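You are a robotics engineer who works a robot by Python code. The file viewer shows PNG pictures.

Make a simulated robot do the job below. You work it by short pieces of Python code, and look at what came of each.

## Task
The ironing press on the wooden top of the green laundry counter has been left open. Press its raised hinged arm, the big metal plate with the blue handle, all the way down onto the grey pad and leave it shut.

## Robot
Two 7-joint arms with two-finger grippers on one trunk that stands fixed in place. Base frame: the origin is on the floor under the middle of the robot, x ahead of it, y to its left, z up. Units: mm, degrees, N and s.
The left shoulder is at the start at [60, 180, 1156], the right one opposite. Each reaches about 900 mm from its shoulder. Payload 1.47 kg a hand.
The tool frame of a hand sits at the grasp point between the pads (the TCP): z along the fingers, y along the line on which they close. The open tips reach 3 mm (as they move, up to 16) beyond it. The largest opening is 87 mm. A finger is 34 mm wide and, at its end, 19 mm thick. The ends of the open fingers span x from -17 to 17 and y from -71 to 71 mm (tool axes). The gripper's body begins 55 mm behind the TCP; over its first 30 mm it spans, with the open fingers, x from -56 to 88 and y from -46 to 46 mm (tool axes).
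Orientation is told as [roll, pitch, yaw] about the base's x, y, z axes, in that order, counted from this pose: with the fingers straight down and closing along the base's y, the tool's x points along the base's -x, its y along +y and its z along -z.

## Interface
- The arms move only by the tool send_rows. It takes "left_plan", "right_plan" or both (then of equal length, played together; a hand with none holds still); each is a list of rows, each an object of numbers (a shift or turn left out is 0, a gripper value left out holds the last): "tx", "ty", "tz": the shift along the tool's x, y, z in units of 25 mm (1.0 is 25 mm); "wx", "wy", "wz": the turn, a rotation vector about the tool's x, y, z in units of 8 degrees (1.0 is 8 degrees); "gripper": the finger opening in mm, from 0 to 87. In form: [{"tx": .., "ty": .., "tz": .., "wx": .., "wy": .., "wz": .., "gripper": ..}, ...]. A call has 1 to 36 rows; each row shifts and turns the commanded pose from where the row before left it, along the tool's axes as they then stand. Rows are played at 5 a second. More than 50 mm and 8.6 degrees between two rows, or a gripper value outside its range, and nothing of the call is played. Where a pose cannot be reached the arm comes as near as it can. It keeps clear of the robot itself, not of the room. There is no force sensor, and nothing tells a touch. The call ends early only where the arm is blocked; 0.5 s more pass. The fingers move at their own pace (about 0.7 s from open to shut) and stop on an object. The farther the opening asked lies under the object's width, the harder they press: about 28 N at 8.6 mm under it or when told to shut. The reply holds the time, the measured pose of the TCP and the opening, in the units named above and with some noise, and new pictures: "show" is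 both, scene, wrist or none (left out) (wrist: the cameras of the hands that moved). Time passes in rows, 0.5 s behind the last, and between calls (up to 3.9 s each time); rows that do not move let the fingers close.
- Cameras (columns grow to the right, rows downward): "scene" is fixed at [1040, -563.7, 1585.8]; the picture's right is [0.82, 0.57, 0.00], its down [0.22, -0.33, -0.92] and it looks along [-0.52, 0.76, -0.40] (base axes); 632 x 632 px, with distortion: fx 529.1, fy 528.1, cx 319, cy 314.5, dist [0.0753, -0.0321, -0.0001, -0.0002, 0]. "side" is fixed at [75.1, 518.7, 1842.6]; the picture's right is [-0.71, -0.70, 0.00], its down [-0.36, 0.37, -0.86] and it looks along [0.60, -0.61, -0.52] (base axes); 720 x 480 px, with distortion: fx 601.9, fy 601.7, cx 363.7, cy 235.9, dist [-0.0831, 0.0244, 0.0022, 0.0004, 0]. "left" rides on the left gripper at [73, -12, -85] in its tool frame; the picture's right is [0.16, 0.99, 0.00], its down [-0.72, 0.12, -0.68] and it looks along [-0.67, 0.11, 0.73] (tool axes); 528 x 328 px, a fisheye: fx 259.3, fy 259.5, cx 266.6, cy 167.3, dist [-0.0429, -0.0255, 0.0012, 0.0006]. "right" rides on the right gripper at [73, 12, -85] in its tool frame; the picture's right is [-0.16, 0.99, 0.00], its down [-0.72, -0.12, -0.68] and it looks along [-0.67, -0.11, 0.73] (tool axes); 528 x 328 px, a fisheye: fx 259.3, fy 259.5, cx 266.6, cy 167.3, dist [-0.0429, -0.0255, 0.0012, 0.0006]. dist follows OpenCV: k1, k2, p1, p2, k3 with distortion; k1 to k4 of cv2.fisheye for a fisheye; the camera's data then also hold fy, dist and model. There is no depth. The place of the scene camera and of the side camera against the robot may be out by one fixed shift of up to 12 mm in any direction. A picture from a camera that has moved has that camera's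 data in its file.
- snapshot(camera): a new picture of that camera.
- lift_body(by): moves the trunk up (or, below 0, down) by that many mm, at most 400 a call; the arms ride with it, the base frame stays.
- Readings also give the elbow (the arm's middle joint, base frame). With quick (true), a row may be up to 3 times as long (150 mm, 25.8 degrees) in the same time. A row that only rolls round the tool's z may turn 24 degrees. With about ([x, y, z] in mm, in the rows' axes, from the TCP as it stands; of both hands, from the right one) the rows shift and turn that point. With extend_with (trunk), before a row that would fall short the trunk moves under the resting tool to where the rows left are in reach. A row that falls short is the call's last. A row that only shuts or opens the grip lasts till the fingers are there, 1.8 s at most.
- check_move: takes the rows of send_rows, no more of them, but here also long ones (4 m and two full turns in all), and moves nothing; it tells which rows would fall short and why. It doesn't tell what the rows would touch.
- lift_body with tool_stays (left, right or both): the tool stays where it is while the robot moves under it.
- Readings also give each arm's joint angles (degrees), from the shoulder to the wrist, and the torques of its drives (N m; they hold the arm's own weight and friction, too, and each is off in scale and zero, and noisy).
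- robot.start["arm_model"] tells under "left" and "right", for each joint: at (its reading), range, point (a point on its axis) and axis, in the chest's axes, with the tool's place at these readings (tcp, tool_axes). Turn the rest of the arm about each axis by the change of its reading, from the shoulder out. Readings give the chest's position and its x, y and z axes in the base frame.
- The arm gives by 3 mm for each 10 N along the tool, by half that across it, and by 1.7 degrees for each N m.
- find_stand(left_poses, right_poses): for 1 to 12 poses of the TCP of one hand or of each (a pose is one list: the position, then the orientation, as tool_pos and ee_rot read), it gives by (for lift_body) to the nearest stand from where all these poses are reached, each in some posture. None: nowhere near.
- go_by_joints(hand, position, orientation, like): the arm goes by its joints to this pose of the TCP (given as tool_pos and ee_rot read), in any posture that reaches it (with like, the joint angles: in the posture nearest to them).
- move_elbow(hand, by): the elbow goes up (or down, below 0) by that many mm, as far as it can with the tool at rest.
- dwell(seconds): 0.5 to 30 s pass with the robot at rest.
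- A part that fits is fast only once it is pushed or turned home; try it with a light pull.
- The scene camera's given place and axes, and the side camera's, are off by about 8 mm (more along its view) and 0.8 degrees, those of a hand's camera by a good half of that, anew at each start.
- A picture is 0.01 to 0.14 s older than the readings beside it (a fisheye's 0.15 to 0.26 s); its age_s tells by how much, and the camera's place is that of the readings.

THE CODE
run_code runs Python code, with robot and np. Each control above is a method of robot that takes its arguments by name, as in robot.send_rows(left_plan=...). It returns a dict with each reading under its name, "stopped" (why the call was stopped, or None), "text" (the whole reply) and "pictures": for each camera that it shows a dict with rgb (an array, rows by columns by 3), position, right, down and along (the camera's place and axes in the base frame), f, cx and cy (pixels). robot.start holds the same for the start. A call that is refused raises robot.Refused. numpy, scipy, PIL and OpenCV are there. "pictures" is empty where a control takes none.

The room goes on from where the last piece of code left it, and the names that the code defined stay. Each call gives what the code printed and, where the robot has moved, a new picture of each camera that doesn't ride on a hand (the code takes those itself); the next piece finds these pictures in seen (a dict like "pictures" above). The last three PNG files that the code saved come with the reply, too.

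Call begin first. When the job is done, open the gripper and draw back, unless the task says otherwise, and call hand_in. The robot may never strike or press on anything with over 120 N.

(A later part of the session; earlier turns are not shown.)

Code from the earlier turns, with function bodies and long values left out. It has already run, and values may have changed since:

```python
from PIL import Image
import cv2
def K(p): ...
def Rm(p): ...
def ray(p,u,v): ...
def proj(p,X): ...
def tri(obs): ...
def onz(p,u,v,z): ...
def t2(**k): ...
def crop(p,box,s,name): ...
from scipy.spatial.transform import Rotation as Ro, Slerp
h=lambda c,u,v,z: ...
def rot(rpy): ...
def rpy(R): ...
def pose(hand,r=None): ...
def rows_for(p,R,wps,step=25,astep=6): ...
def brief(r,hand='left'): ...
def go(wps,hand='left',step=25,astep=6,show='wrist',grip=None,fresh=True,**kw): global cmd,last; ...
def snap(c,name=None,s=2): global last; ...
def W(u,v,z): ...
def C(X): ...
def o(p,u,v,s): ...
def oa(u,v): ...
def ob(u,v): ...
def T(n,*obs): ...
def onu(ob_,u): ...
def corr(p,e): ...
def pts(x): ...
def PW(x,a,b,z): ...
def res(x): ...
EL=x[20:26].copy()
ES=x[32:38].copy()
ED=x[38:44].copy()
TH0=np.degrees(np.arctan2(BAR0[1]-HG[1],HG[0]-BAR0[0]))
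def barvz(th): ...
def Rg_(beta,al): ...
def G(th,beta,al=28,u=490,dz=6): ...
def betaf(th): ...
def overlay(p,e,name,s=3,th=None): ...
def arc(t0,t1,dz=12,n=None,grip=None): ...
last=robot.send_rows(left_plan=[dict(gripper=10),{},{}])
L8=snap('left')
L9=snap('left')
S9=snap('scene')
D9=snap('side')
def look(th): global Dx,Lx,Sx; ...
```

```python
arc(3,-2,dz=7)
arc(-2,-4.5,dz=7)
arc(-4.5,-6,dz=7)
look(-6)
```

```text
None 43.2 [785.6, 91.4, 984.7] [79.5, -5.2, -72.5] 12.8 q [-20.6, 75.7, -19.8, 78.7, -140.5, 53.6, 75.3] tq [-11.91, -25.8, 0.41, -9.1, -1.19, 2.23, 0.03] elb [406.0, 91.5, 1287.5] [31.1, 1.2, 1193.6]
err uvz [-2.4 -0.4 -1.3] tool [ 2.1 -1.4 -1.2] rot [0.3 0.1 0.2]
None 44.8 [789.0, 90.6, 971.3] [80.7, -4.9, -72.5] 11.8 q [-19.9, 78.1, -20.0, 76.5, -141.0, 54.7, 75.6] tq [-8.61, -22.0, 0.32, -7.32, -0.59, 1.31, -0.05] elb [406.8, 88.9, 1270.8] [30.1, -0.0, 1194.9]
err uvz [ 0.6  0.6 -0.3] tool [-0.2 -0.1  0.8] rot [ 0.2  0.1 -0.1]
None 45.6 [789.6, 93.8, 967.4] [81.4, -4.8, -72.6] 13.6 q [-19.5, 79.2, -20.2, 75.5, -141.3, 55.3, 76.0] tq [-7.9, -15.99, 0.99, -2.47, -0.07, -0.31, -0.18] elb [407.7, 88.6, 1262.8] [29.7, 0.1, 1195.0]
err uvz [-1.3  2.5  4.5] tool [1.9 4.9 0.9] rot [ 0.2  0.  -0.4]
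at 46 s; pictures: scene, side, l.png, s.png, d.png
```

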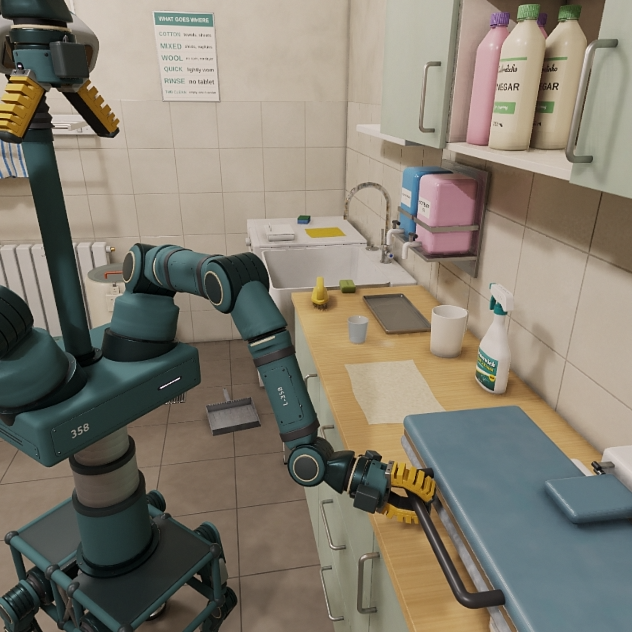

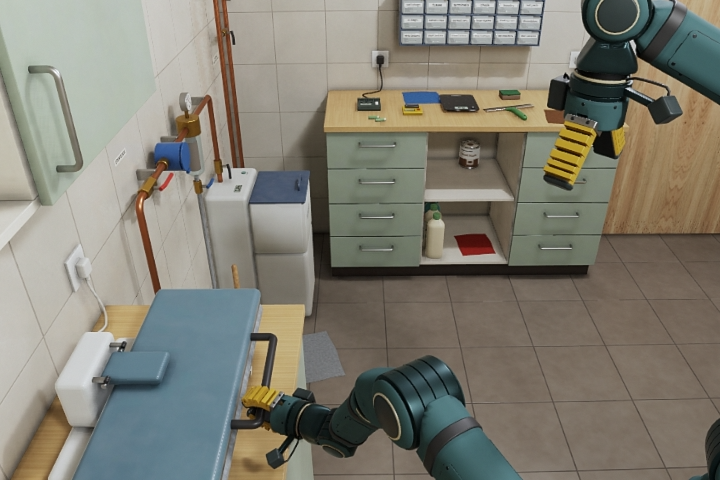

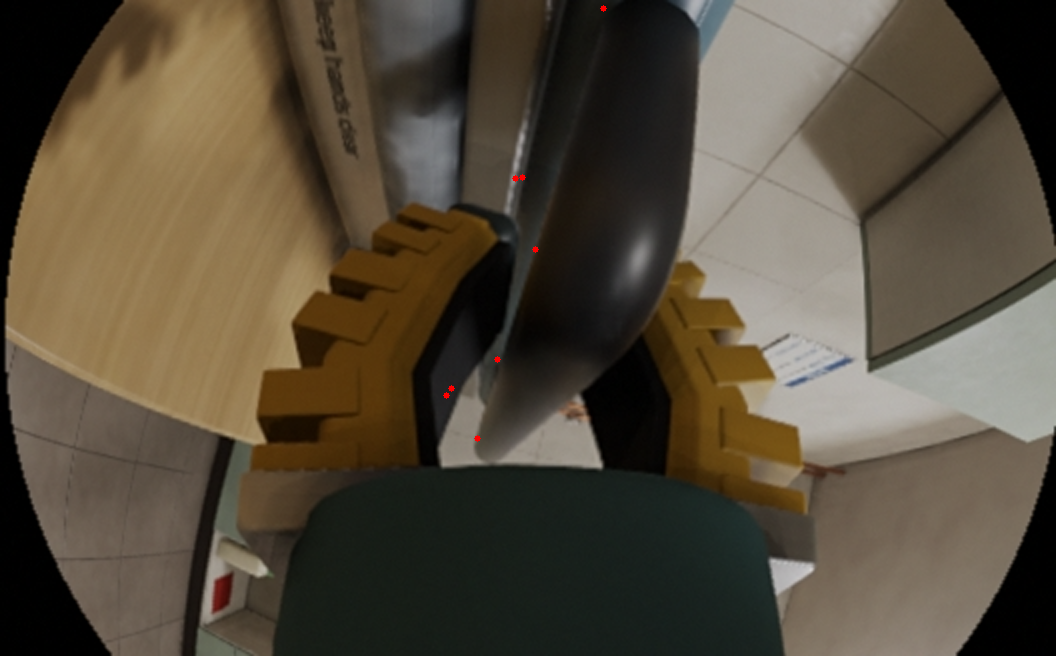

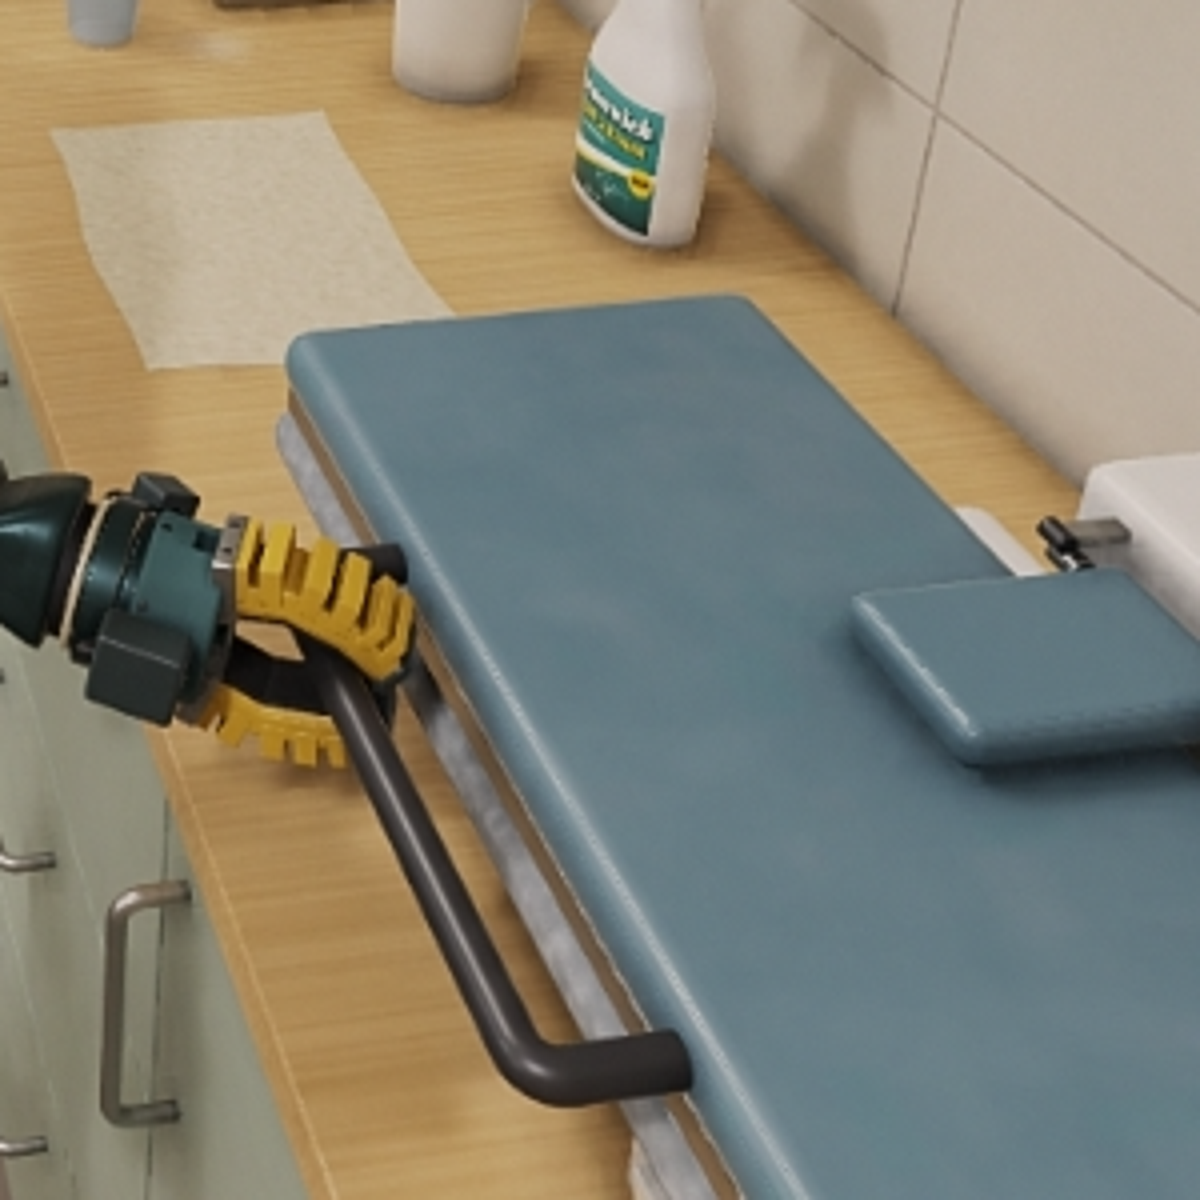

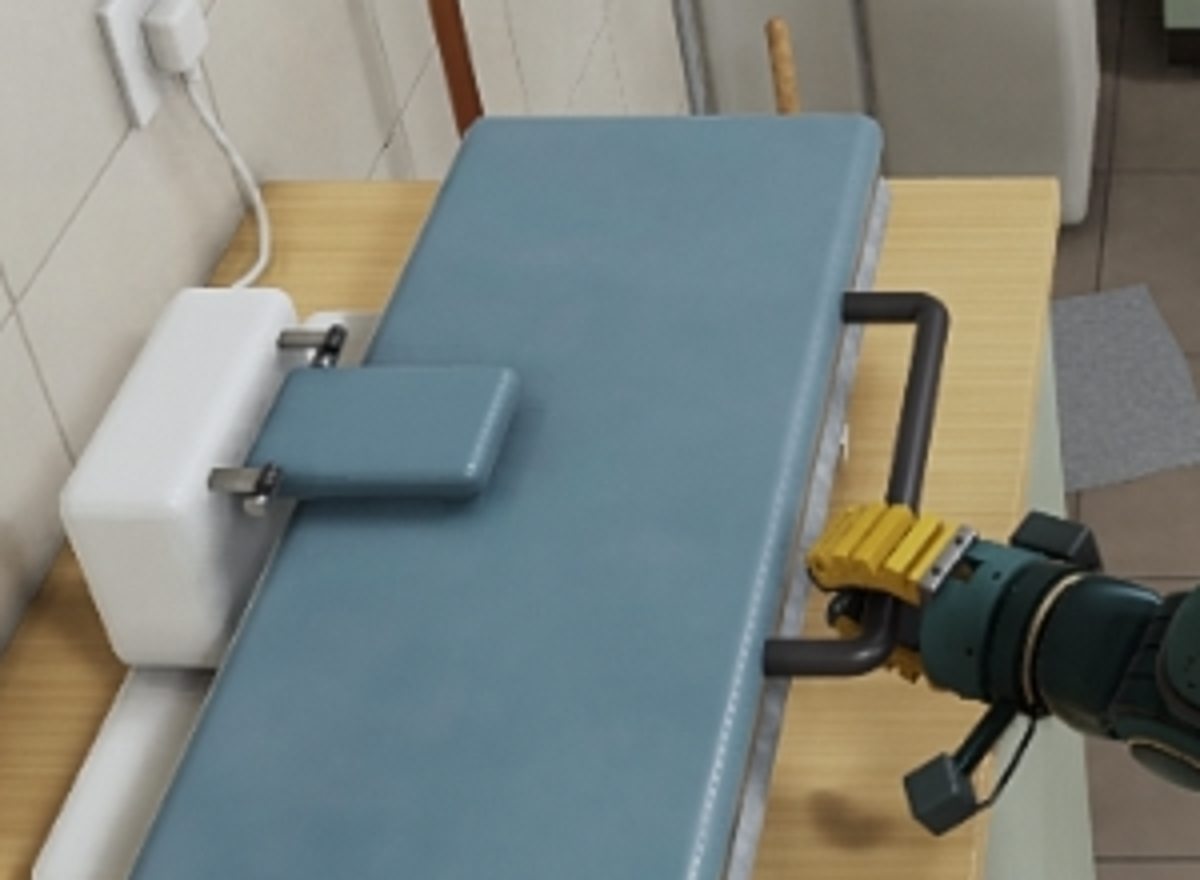

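```python
Sa,Da=Sx,Dx
arc(-6,-7.2,dz=7)
last=robot.dwell(seconds=0.7);brief(last)
look(-7.2)
def shift(A,B,box):
    a=cv2.cvtColor(A['rgb'],cv2.COLOR_RGB2GRAY).astype(np.float32)[box[1]:box[3],box[0]:box[2]]
    b=cv2.cvtColor(B['rgb'],cv2.COLOR_RGB2GRAY).astype(np.float32)[box[1]:box[3],box[0]:box[2]]
    M=np.eye(2,3,dtype=np.float32);cc,M=cv2.findTransformECC(a,b,M,cv2.MOTION_TRANSLATION)
    return round(float(M[0,2]),2),round(float(M[1,2]),2),round(cc,3)
print(shift(Sa,Sx,(445,580,485,615)),shift(Da,Dx,(262,325,285,350)))
```

```text
None 46.3 [790.7, 95.3, 966.1] [82.2, -4.4, -72.3] 14.7 q [-19.2, 80.1, -20.4, 74.4, -141.2, 55.9, 75.8] tq [-7.54, -11.26, 3.3, -0.31, -0.22, -1.82, -0.29] elb [412.3, 87.7, 1260.1] [28.3, 0.4, 1194.0]
err uvz [-1.6  3.5 10.1] tool [ 2.2 10.6  0.9] rot [-0.1  0.4 -0.3]
None 47.0 [790.6, 95.3, 965.7] [82.1, -4.5, -72.3] 14.7 q [-19.2, 80.0, -20.4, 74.5, -141.2, 55.8, 75.8] tq [-8.05, -11.93, 2.93, -0.28, -0.2, -1.67, -0.28] elb [412.3, 87.7, 1260.1] [28.5, 0.2, 1194.0]
(-0.02, -0.02, 0.999) (0.01, 0.0, 1.0)
at 47 s; pictures: scene, side, l.png, s.png, d.png
```

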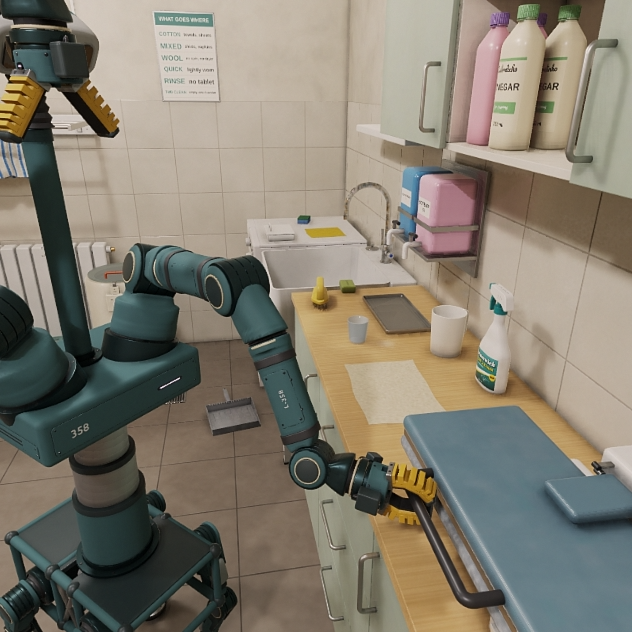

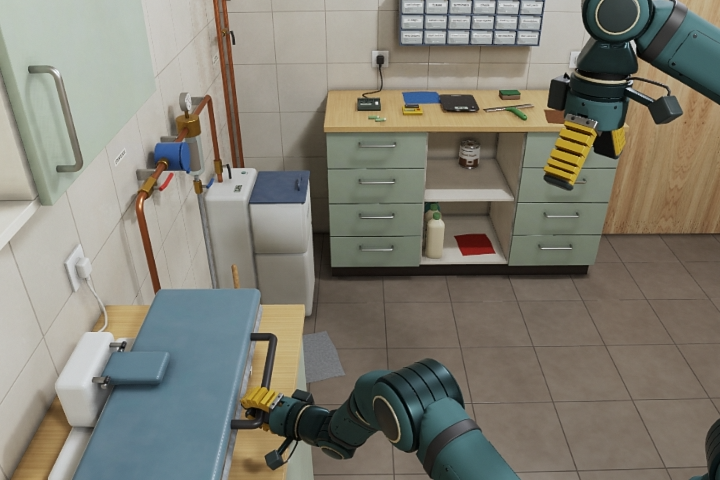

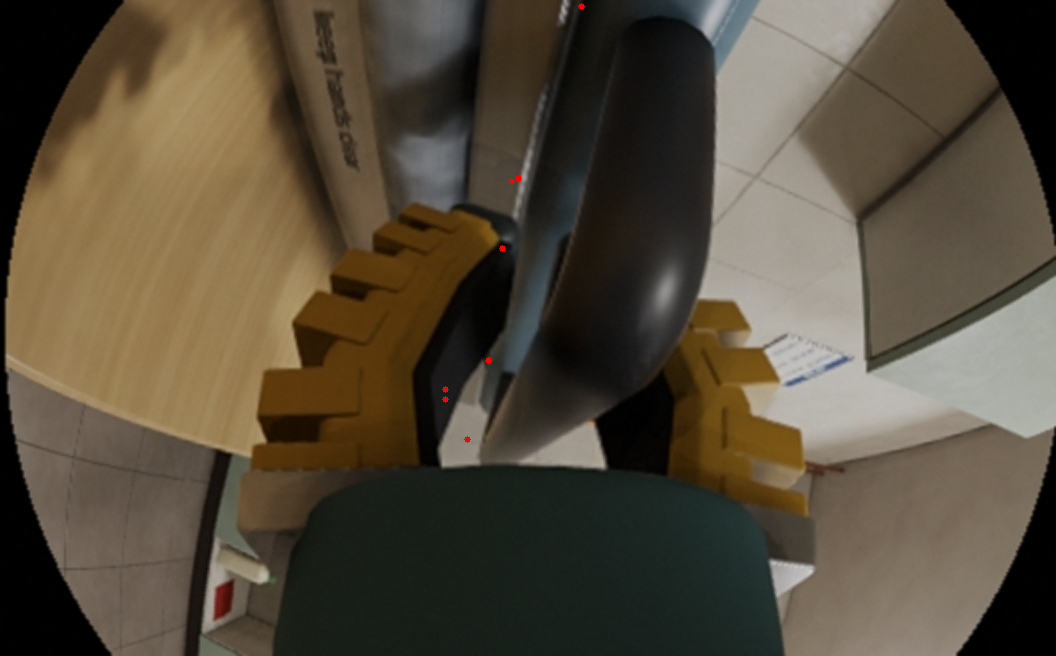

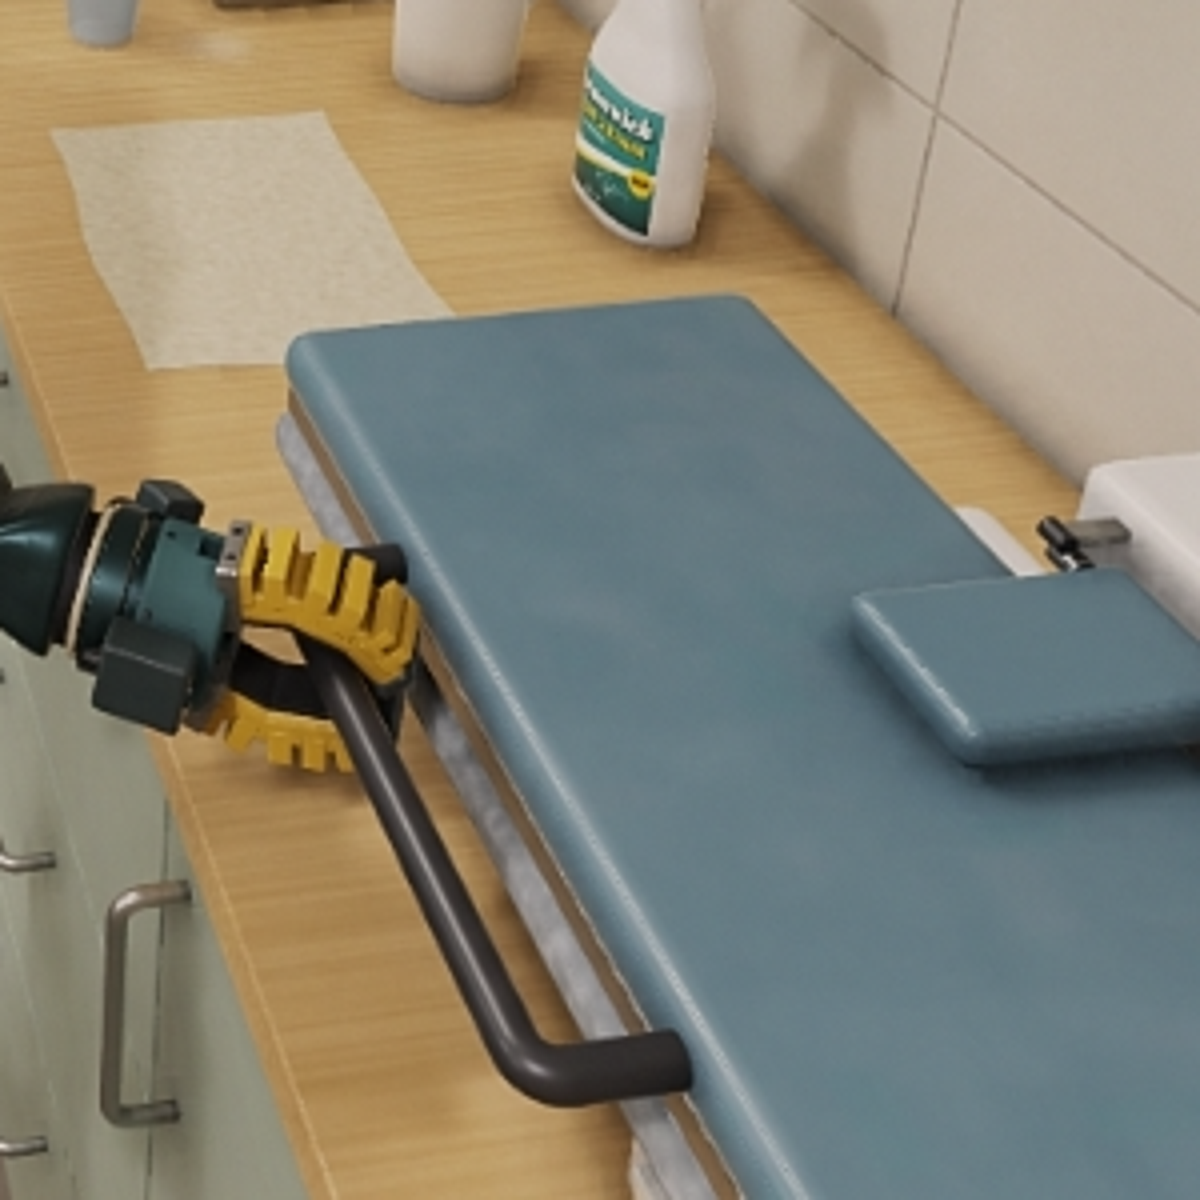

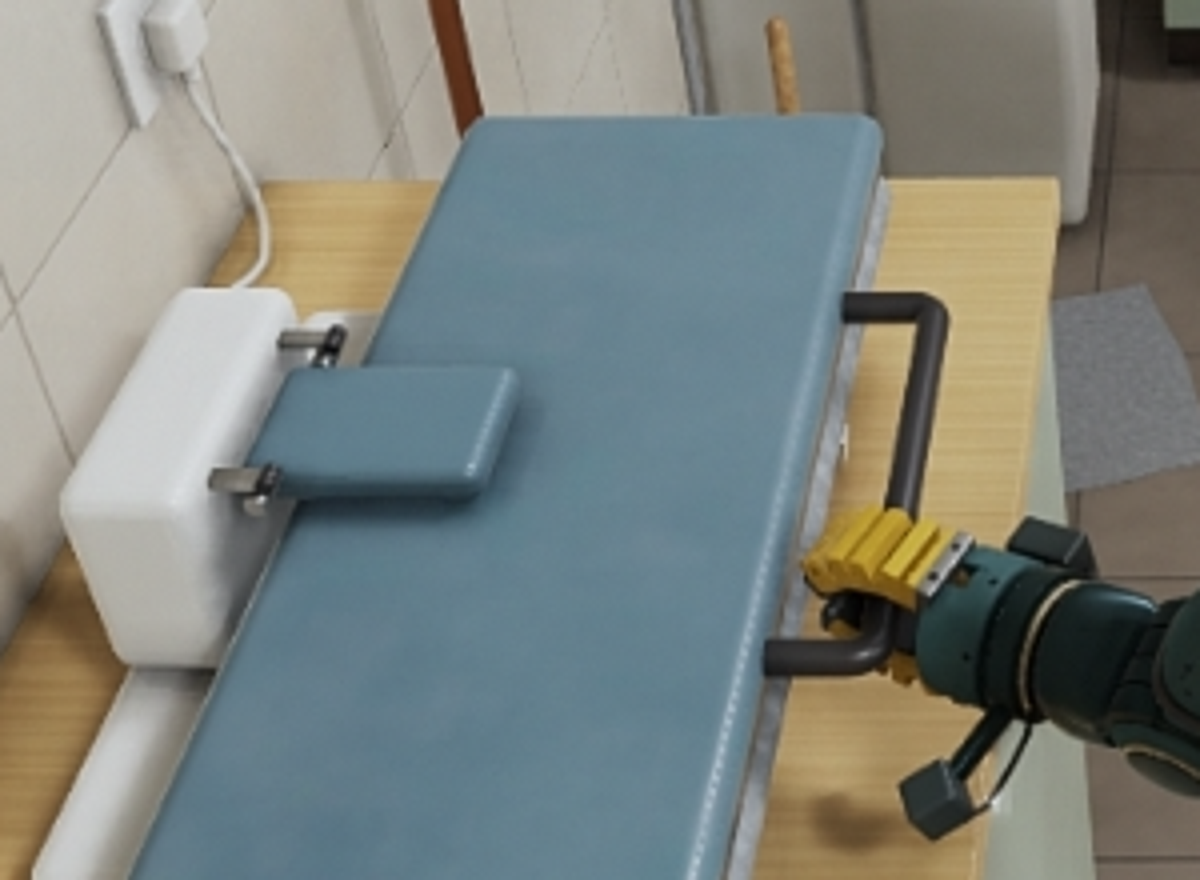

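```python
Sb,Db=Sx,Dx
arc(-7.2,-4.6,dz=5)
last=robot.send_rows(left_plan=[dict(gripper=45),{},{}]);brief(last)
go([G(-4.6,betaf(-4.6),dz=-80)],show=None,fresh=False,step=12)
last=robot.dwell(seconds=2);brief(last)
look(-4.6)
print(shift(Sb,Sx,(445,580,485,615)),shift(Db,Dx,(262,325,285,350)))
Image.fromarray(Lx['rgb']).resize((1584,984),Image.BICUBIC).save('l.png')
```

```text
None 48.5 [783.7, 92.0, 972.7] [81.0, -4.9, -72.3] 12.0 q [-20.1, 77.8, -20.0, 77.8, -141.3, 55.7, 76.3] tq [-9.46, -23.04, 0.27, -6.96, -0.49, 1.38, -0.12] elb [404.4, 90.5, 1271.7] [29.9, -0.8, 1194.7]
err uvz [-3.2 -0.5  1.4] tool [ 2.5  1.3 -2.1] rot [-0.1  0.3 -0.2]
None 49.6 [784.6, 92.9, 972.8] [81.0, -4.9, -72.3] 46.4 q [-20.0, 77.7, -20.0, 77.7, -141.3, 55.5, 76.2] tq [-8.74, -21.85, 0.33, -6.66, -0.57, 1.21, -0.08] elb [403.3, 89.2, 1273.9] [29.8, -0.8, 1194.7]
None 51.7 [704.9, 67.5, 985.2] [80.9, -4.9, -72.4] 46.4 q [-26.0, 71.7, -18.1, 96.3, -140.4, 66.4, 81.1] tq [-7.6, -19.89, 0.44, -5.16, -0.56, 1.32, -0.06] elb [387.4, 70.2, 1321.3] [29.9, -0.8, 1194.7]
None 53.7 [705.1, 67.9, 985.1] [80.9, -4.9, -72.3] 46.4 q [-26.0, 71.8, -18.1, 96.3, -140.4, 66.5, 81.0] tq [-8.0, -20.39, 0.45, -5.45, -0.5, 1.28, -0.07] elb [387.4, 70.2, 1321.3] [29.9, -0.8, 1194.7]
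(0.09, 0.17, 0.978) (-0.0, 0.0, 1.0)
at 54 s; pictures: scene, side, s.png, d.png, l.png
```

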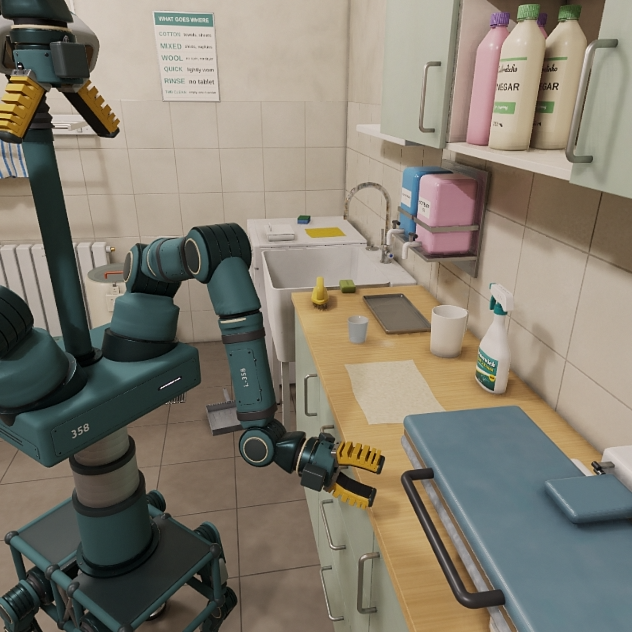

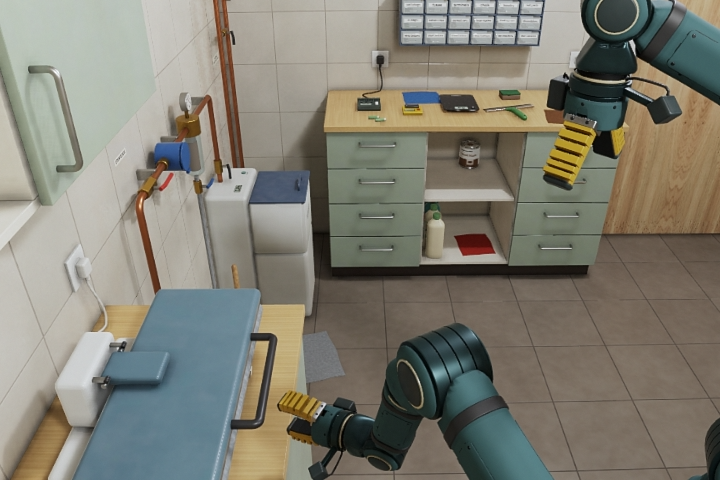

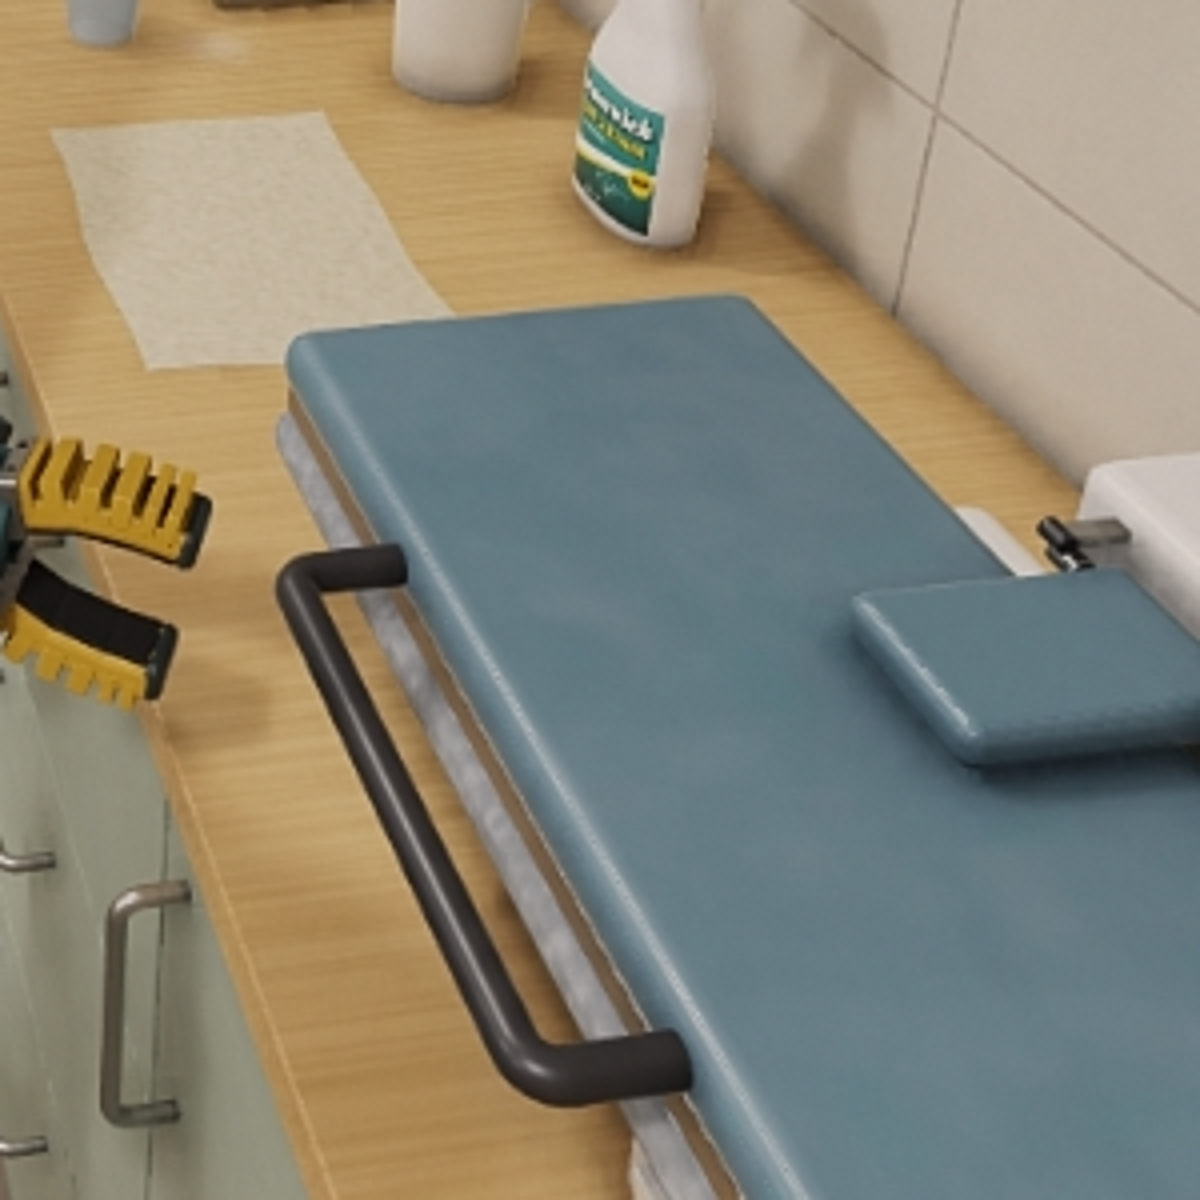

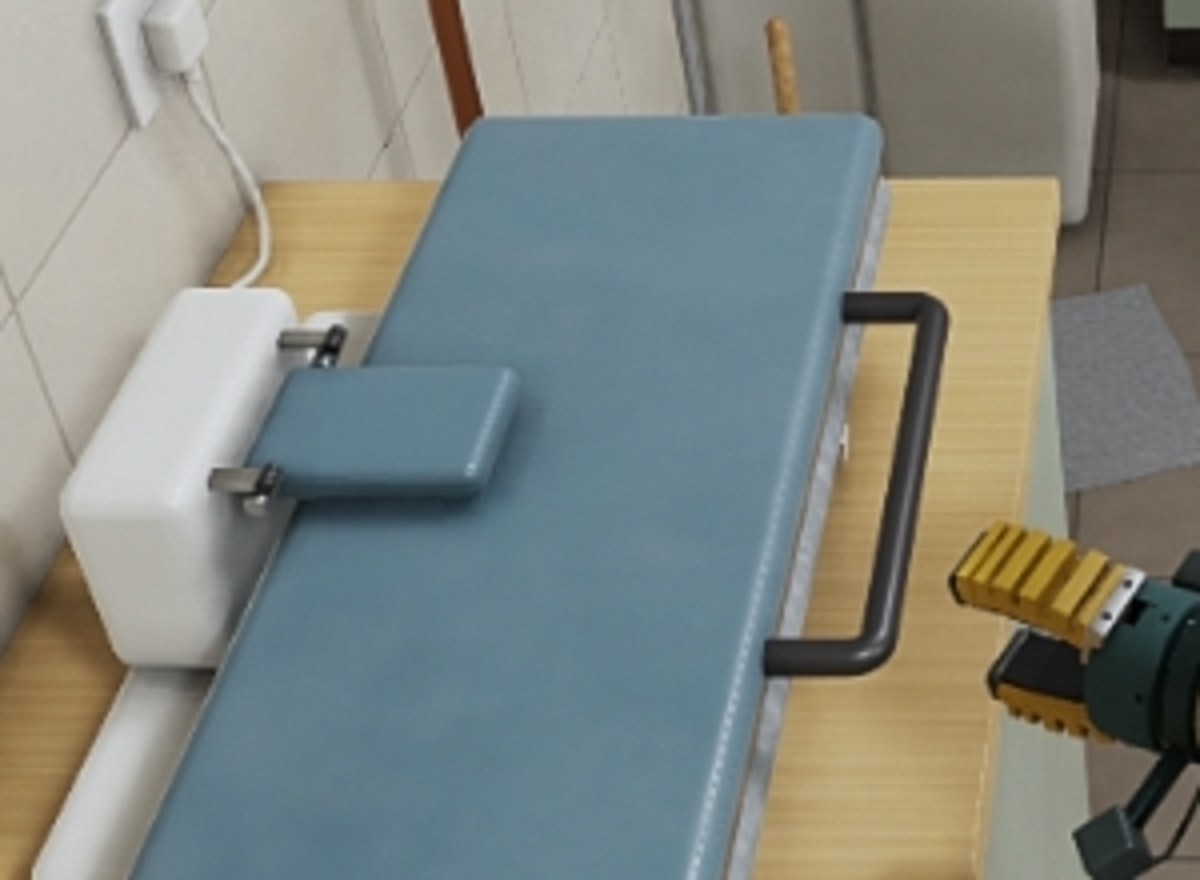

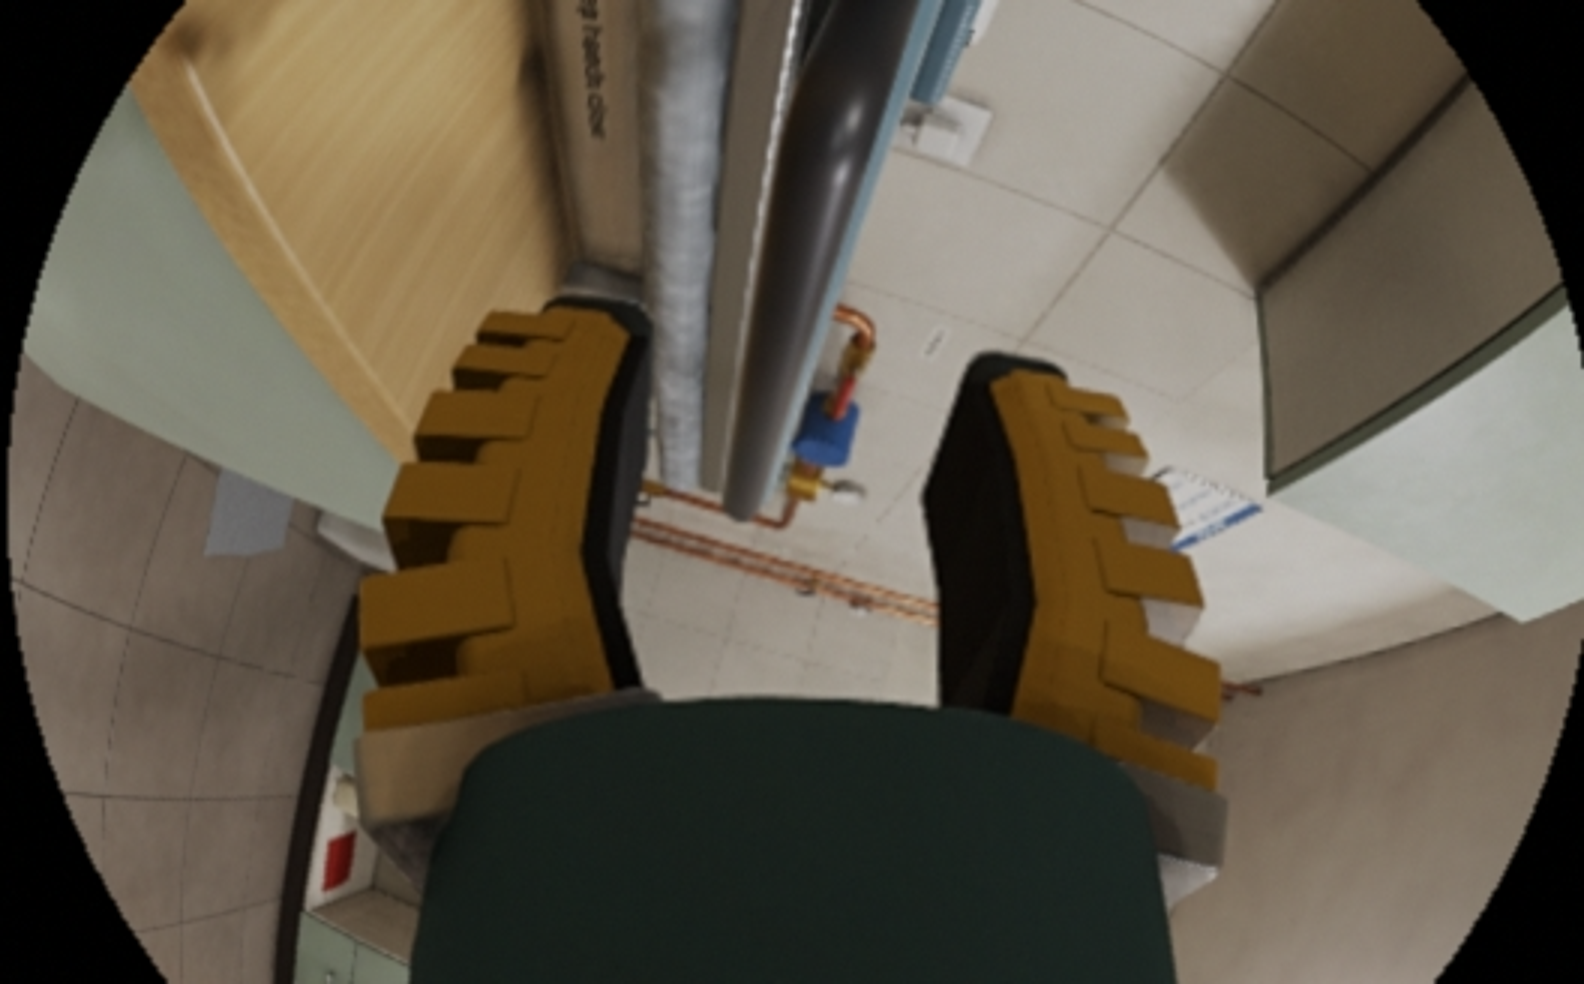

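```python
p,R=pose('left')
go([(W(400,470,1030),R),(W(340,430,1180),Rg_(25,28))],show=None,grip=87)
last=robot.dwell(seconds=5);brief(last)
look(-4.6)
print(shift(Sb,Sx,(445,580,485,615)),shift(Db,Dx,(180,280,240,300)))
Image.fromarray(Lx['rgb']).resize((1056,656),Image.BICUBIC).save('l.png')
```

```text
None 56.5 [544.3, 62.9, 1183.6] [67.5, -11.4, -71.1] 86.6 q [-40.5, 28.7, -13.2, 131.8, -123.4, 56.9, 68.6] tq [-5.3, -11.19, 2.55, -6.37, -0.82, 1.06, -0.05] elb [221.4, 162.6, 1522.8] [29.5, -0.7, 1196.2]
None 61.5 [544.6, 62.7, 1183.3] [67.6, -11.3, -71.1] 86.6 q [-40.5, 28.8, -13.2, 131.7, -123.5, 57.0, 68.7] tq [-4.79, -11.3, 2.37, -6.38, -0.82, 1.0, -0.12] elb [221.4, 162.6, 1522.8] [29.6, -0.8, 1196.2]
(0.08, 0.23, 0.972) (0.01, 0.01, 1.0)
at 61 s; pictures: scene, side, s.png, d.png, l.png
```

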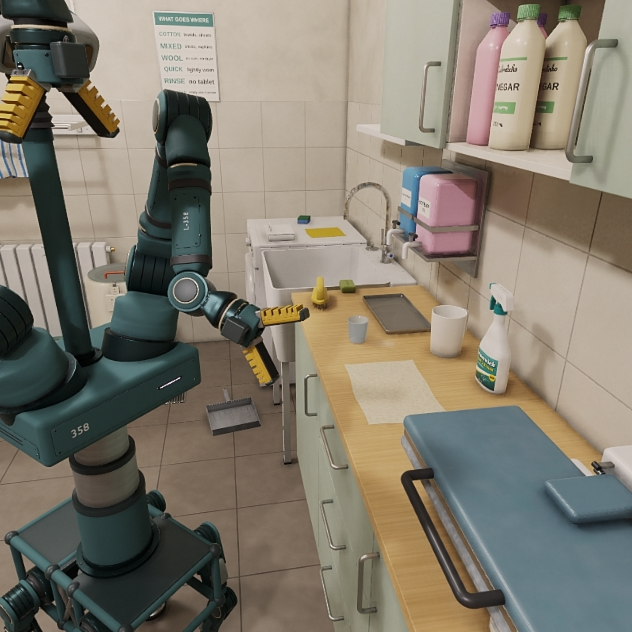

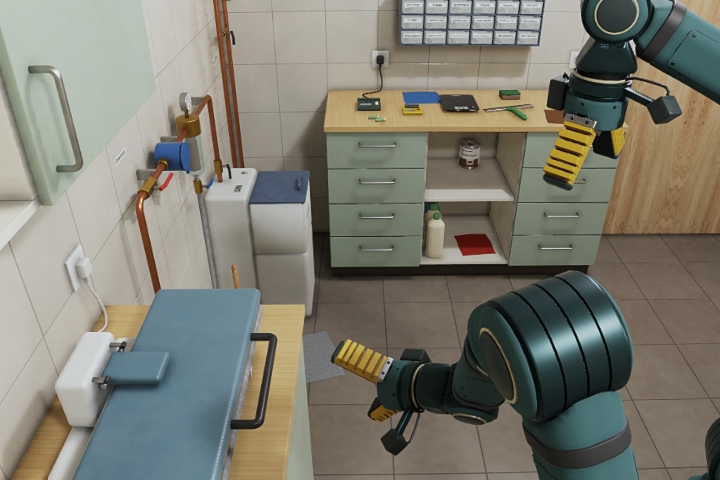

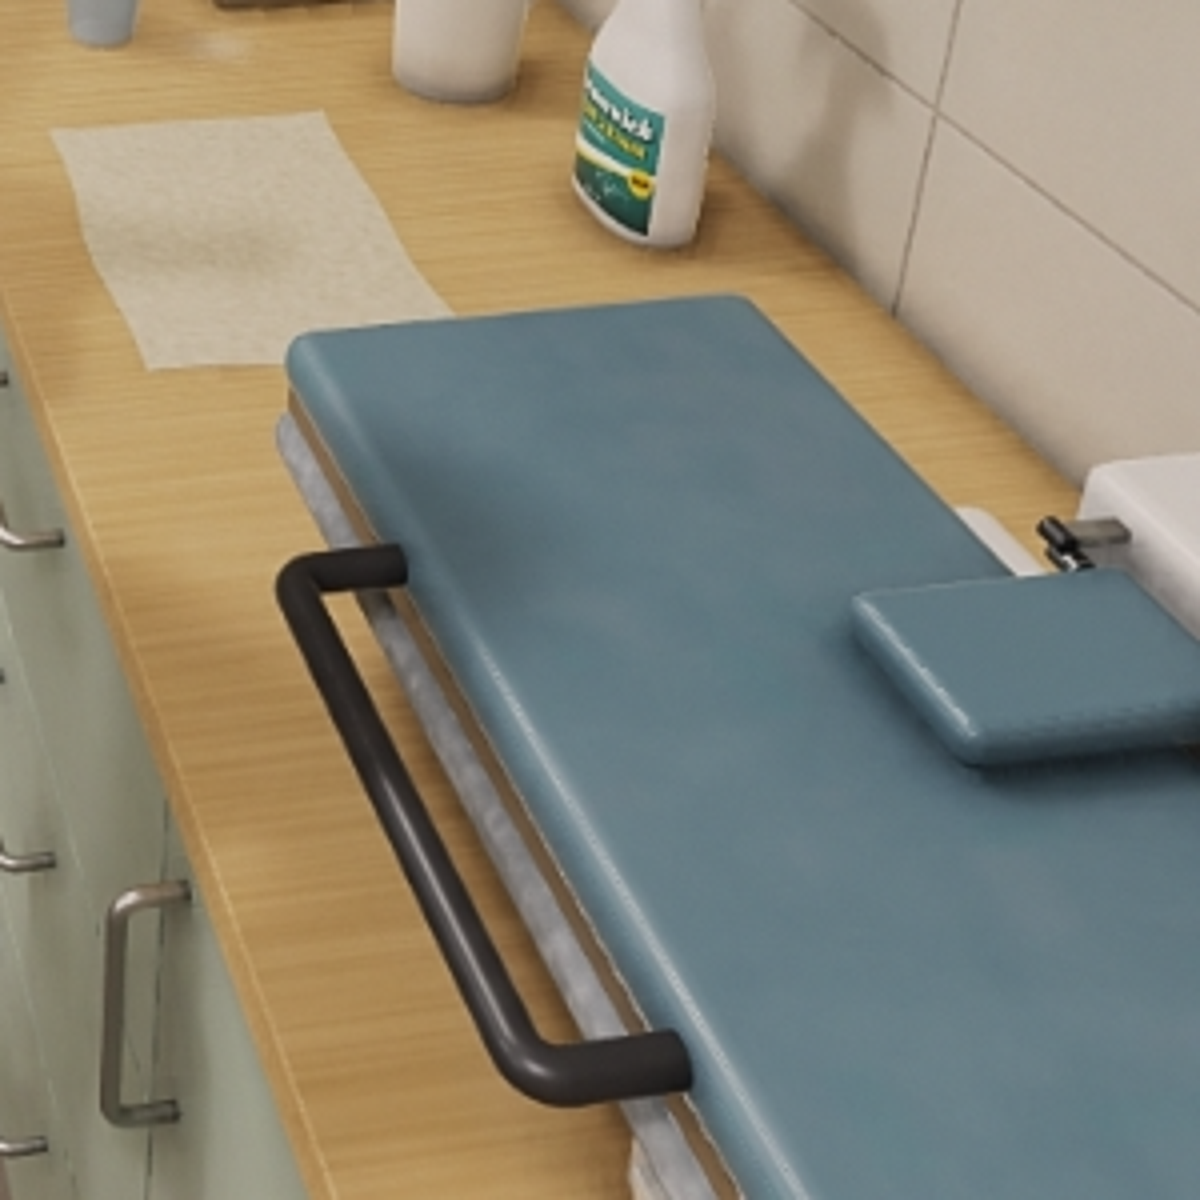

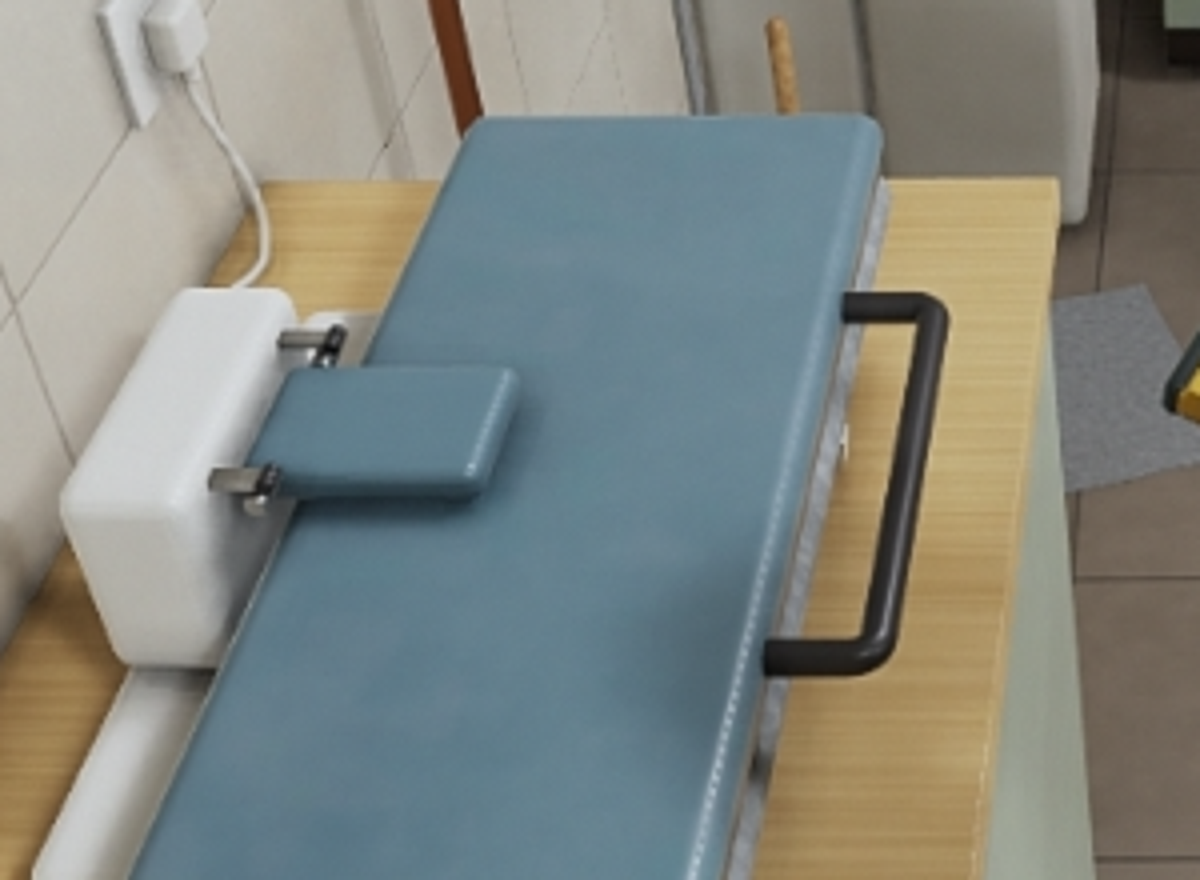

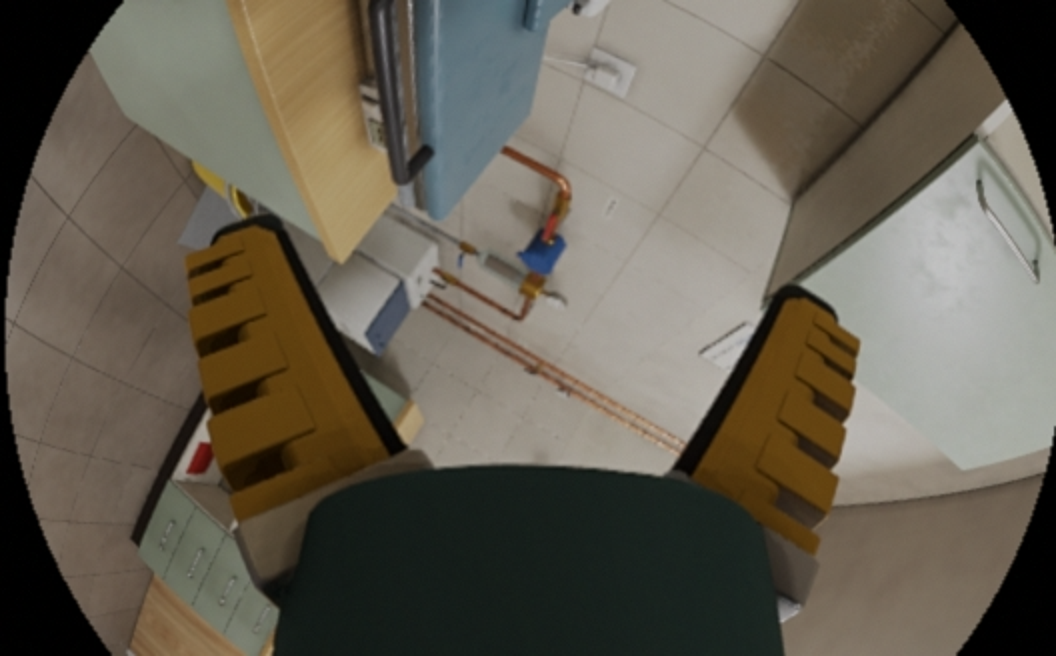

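Request:
hand_in()

```text
Handed in.
```

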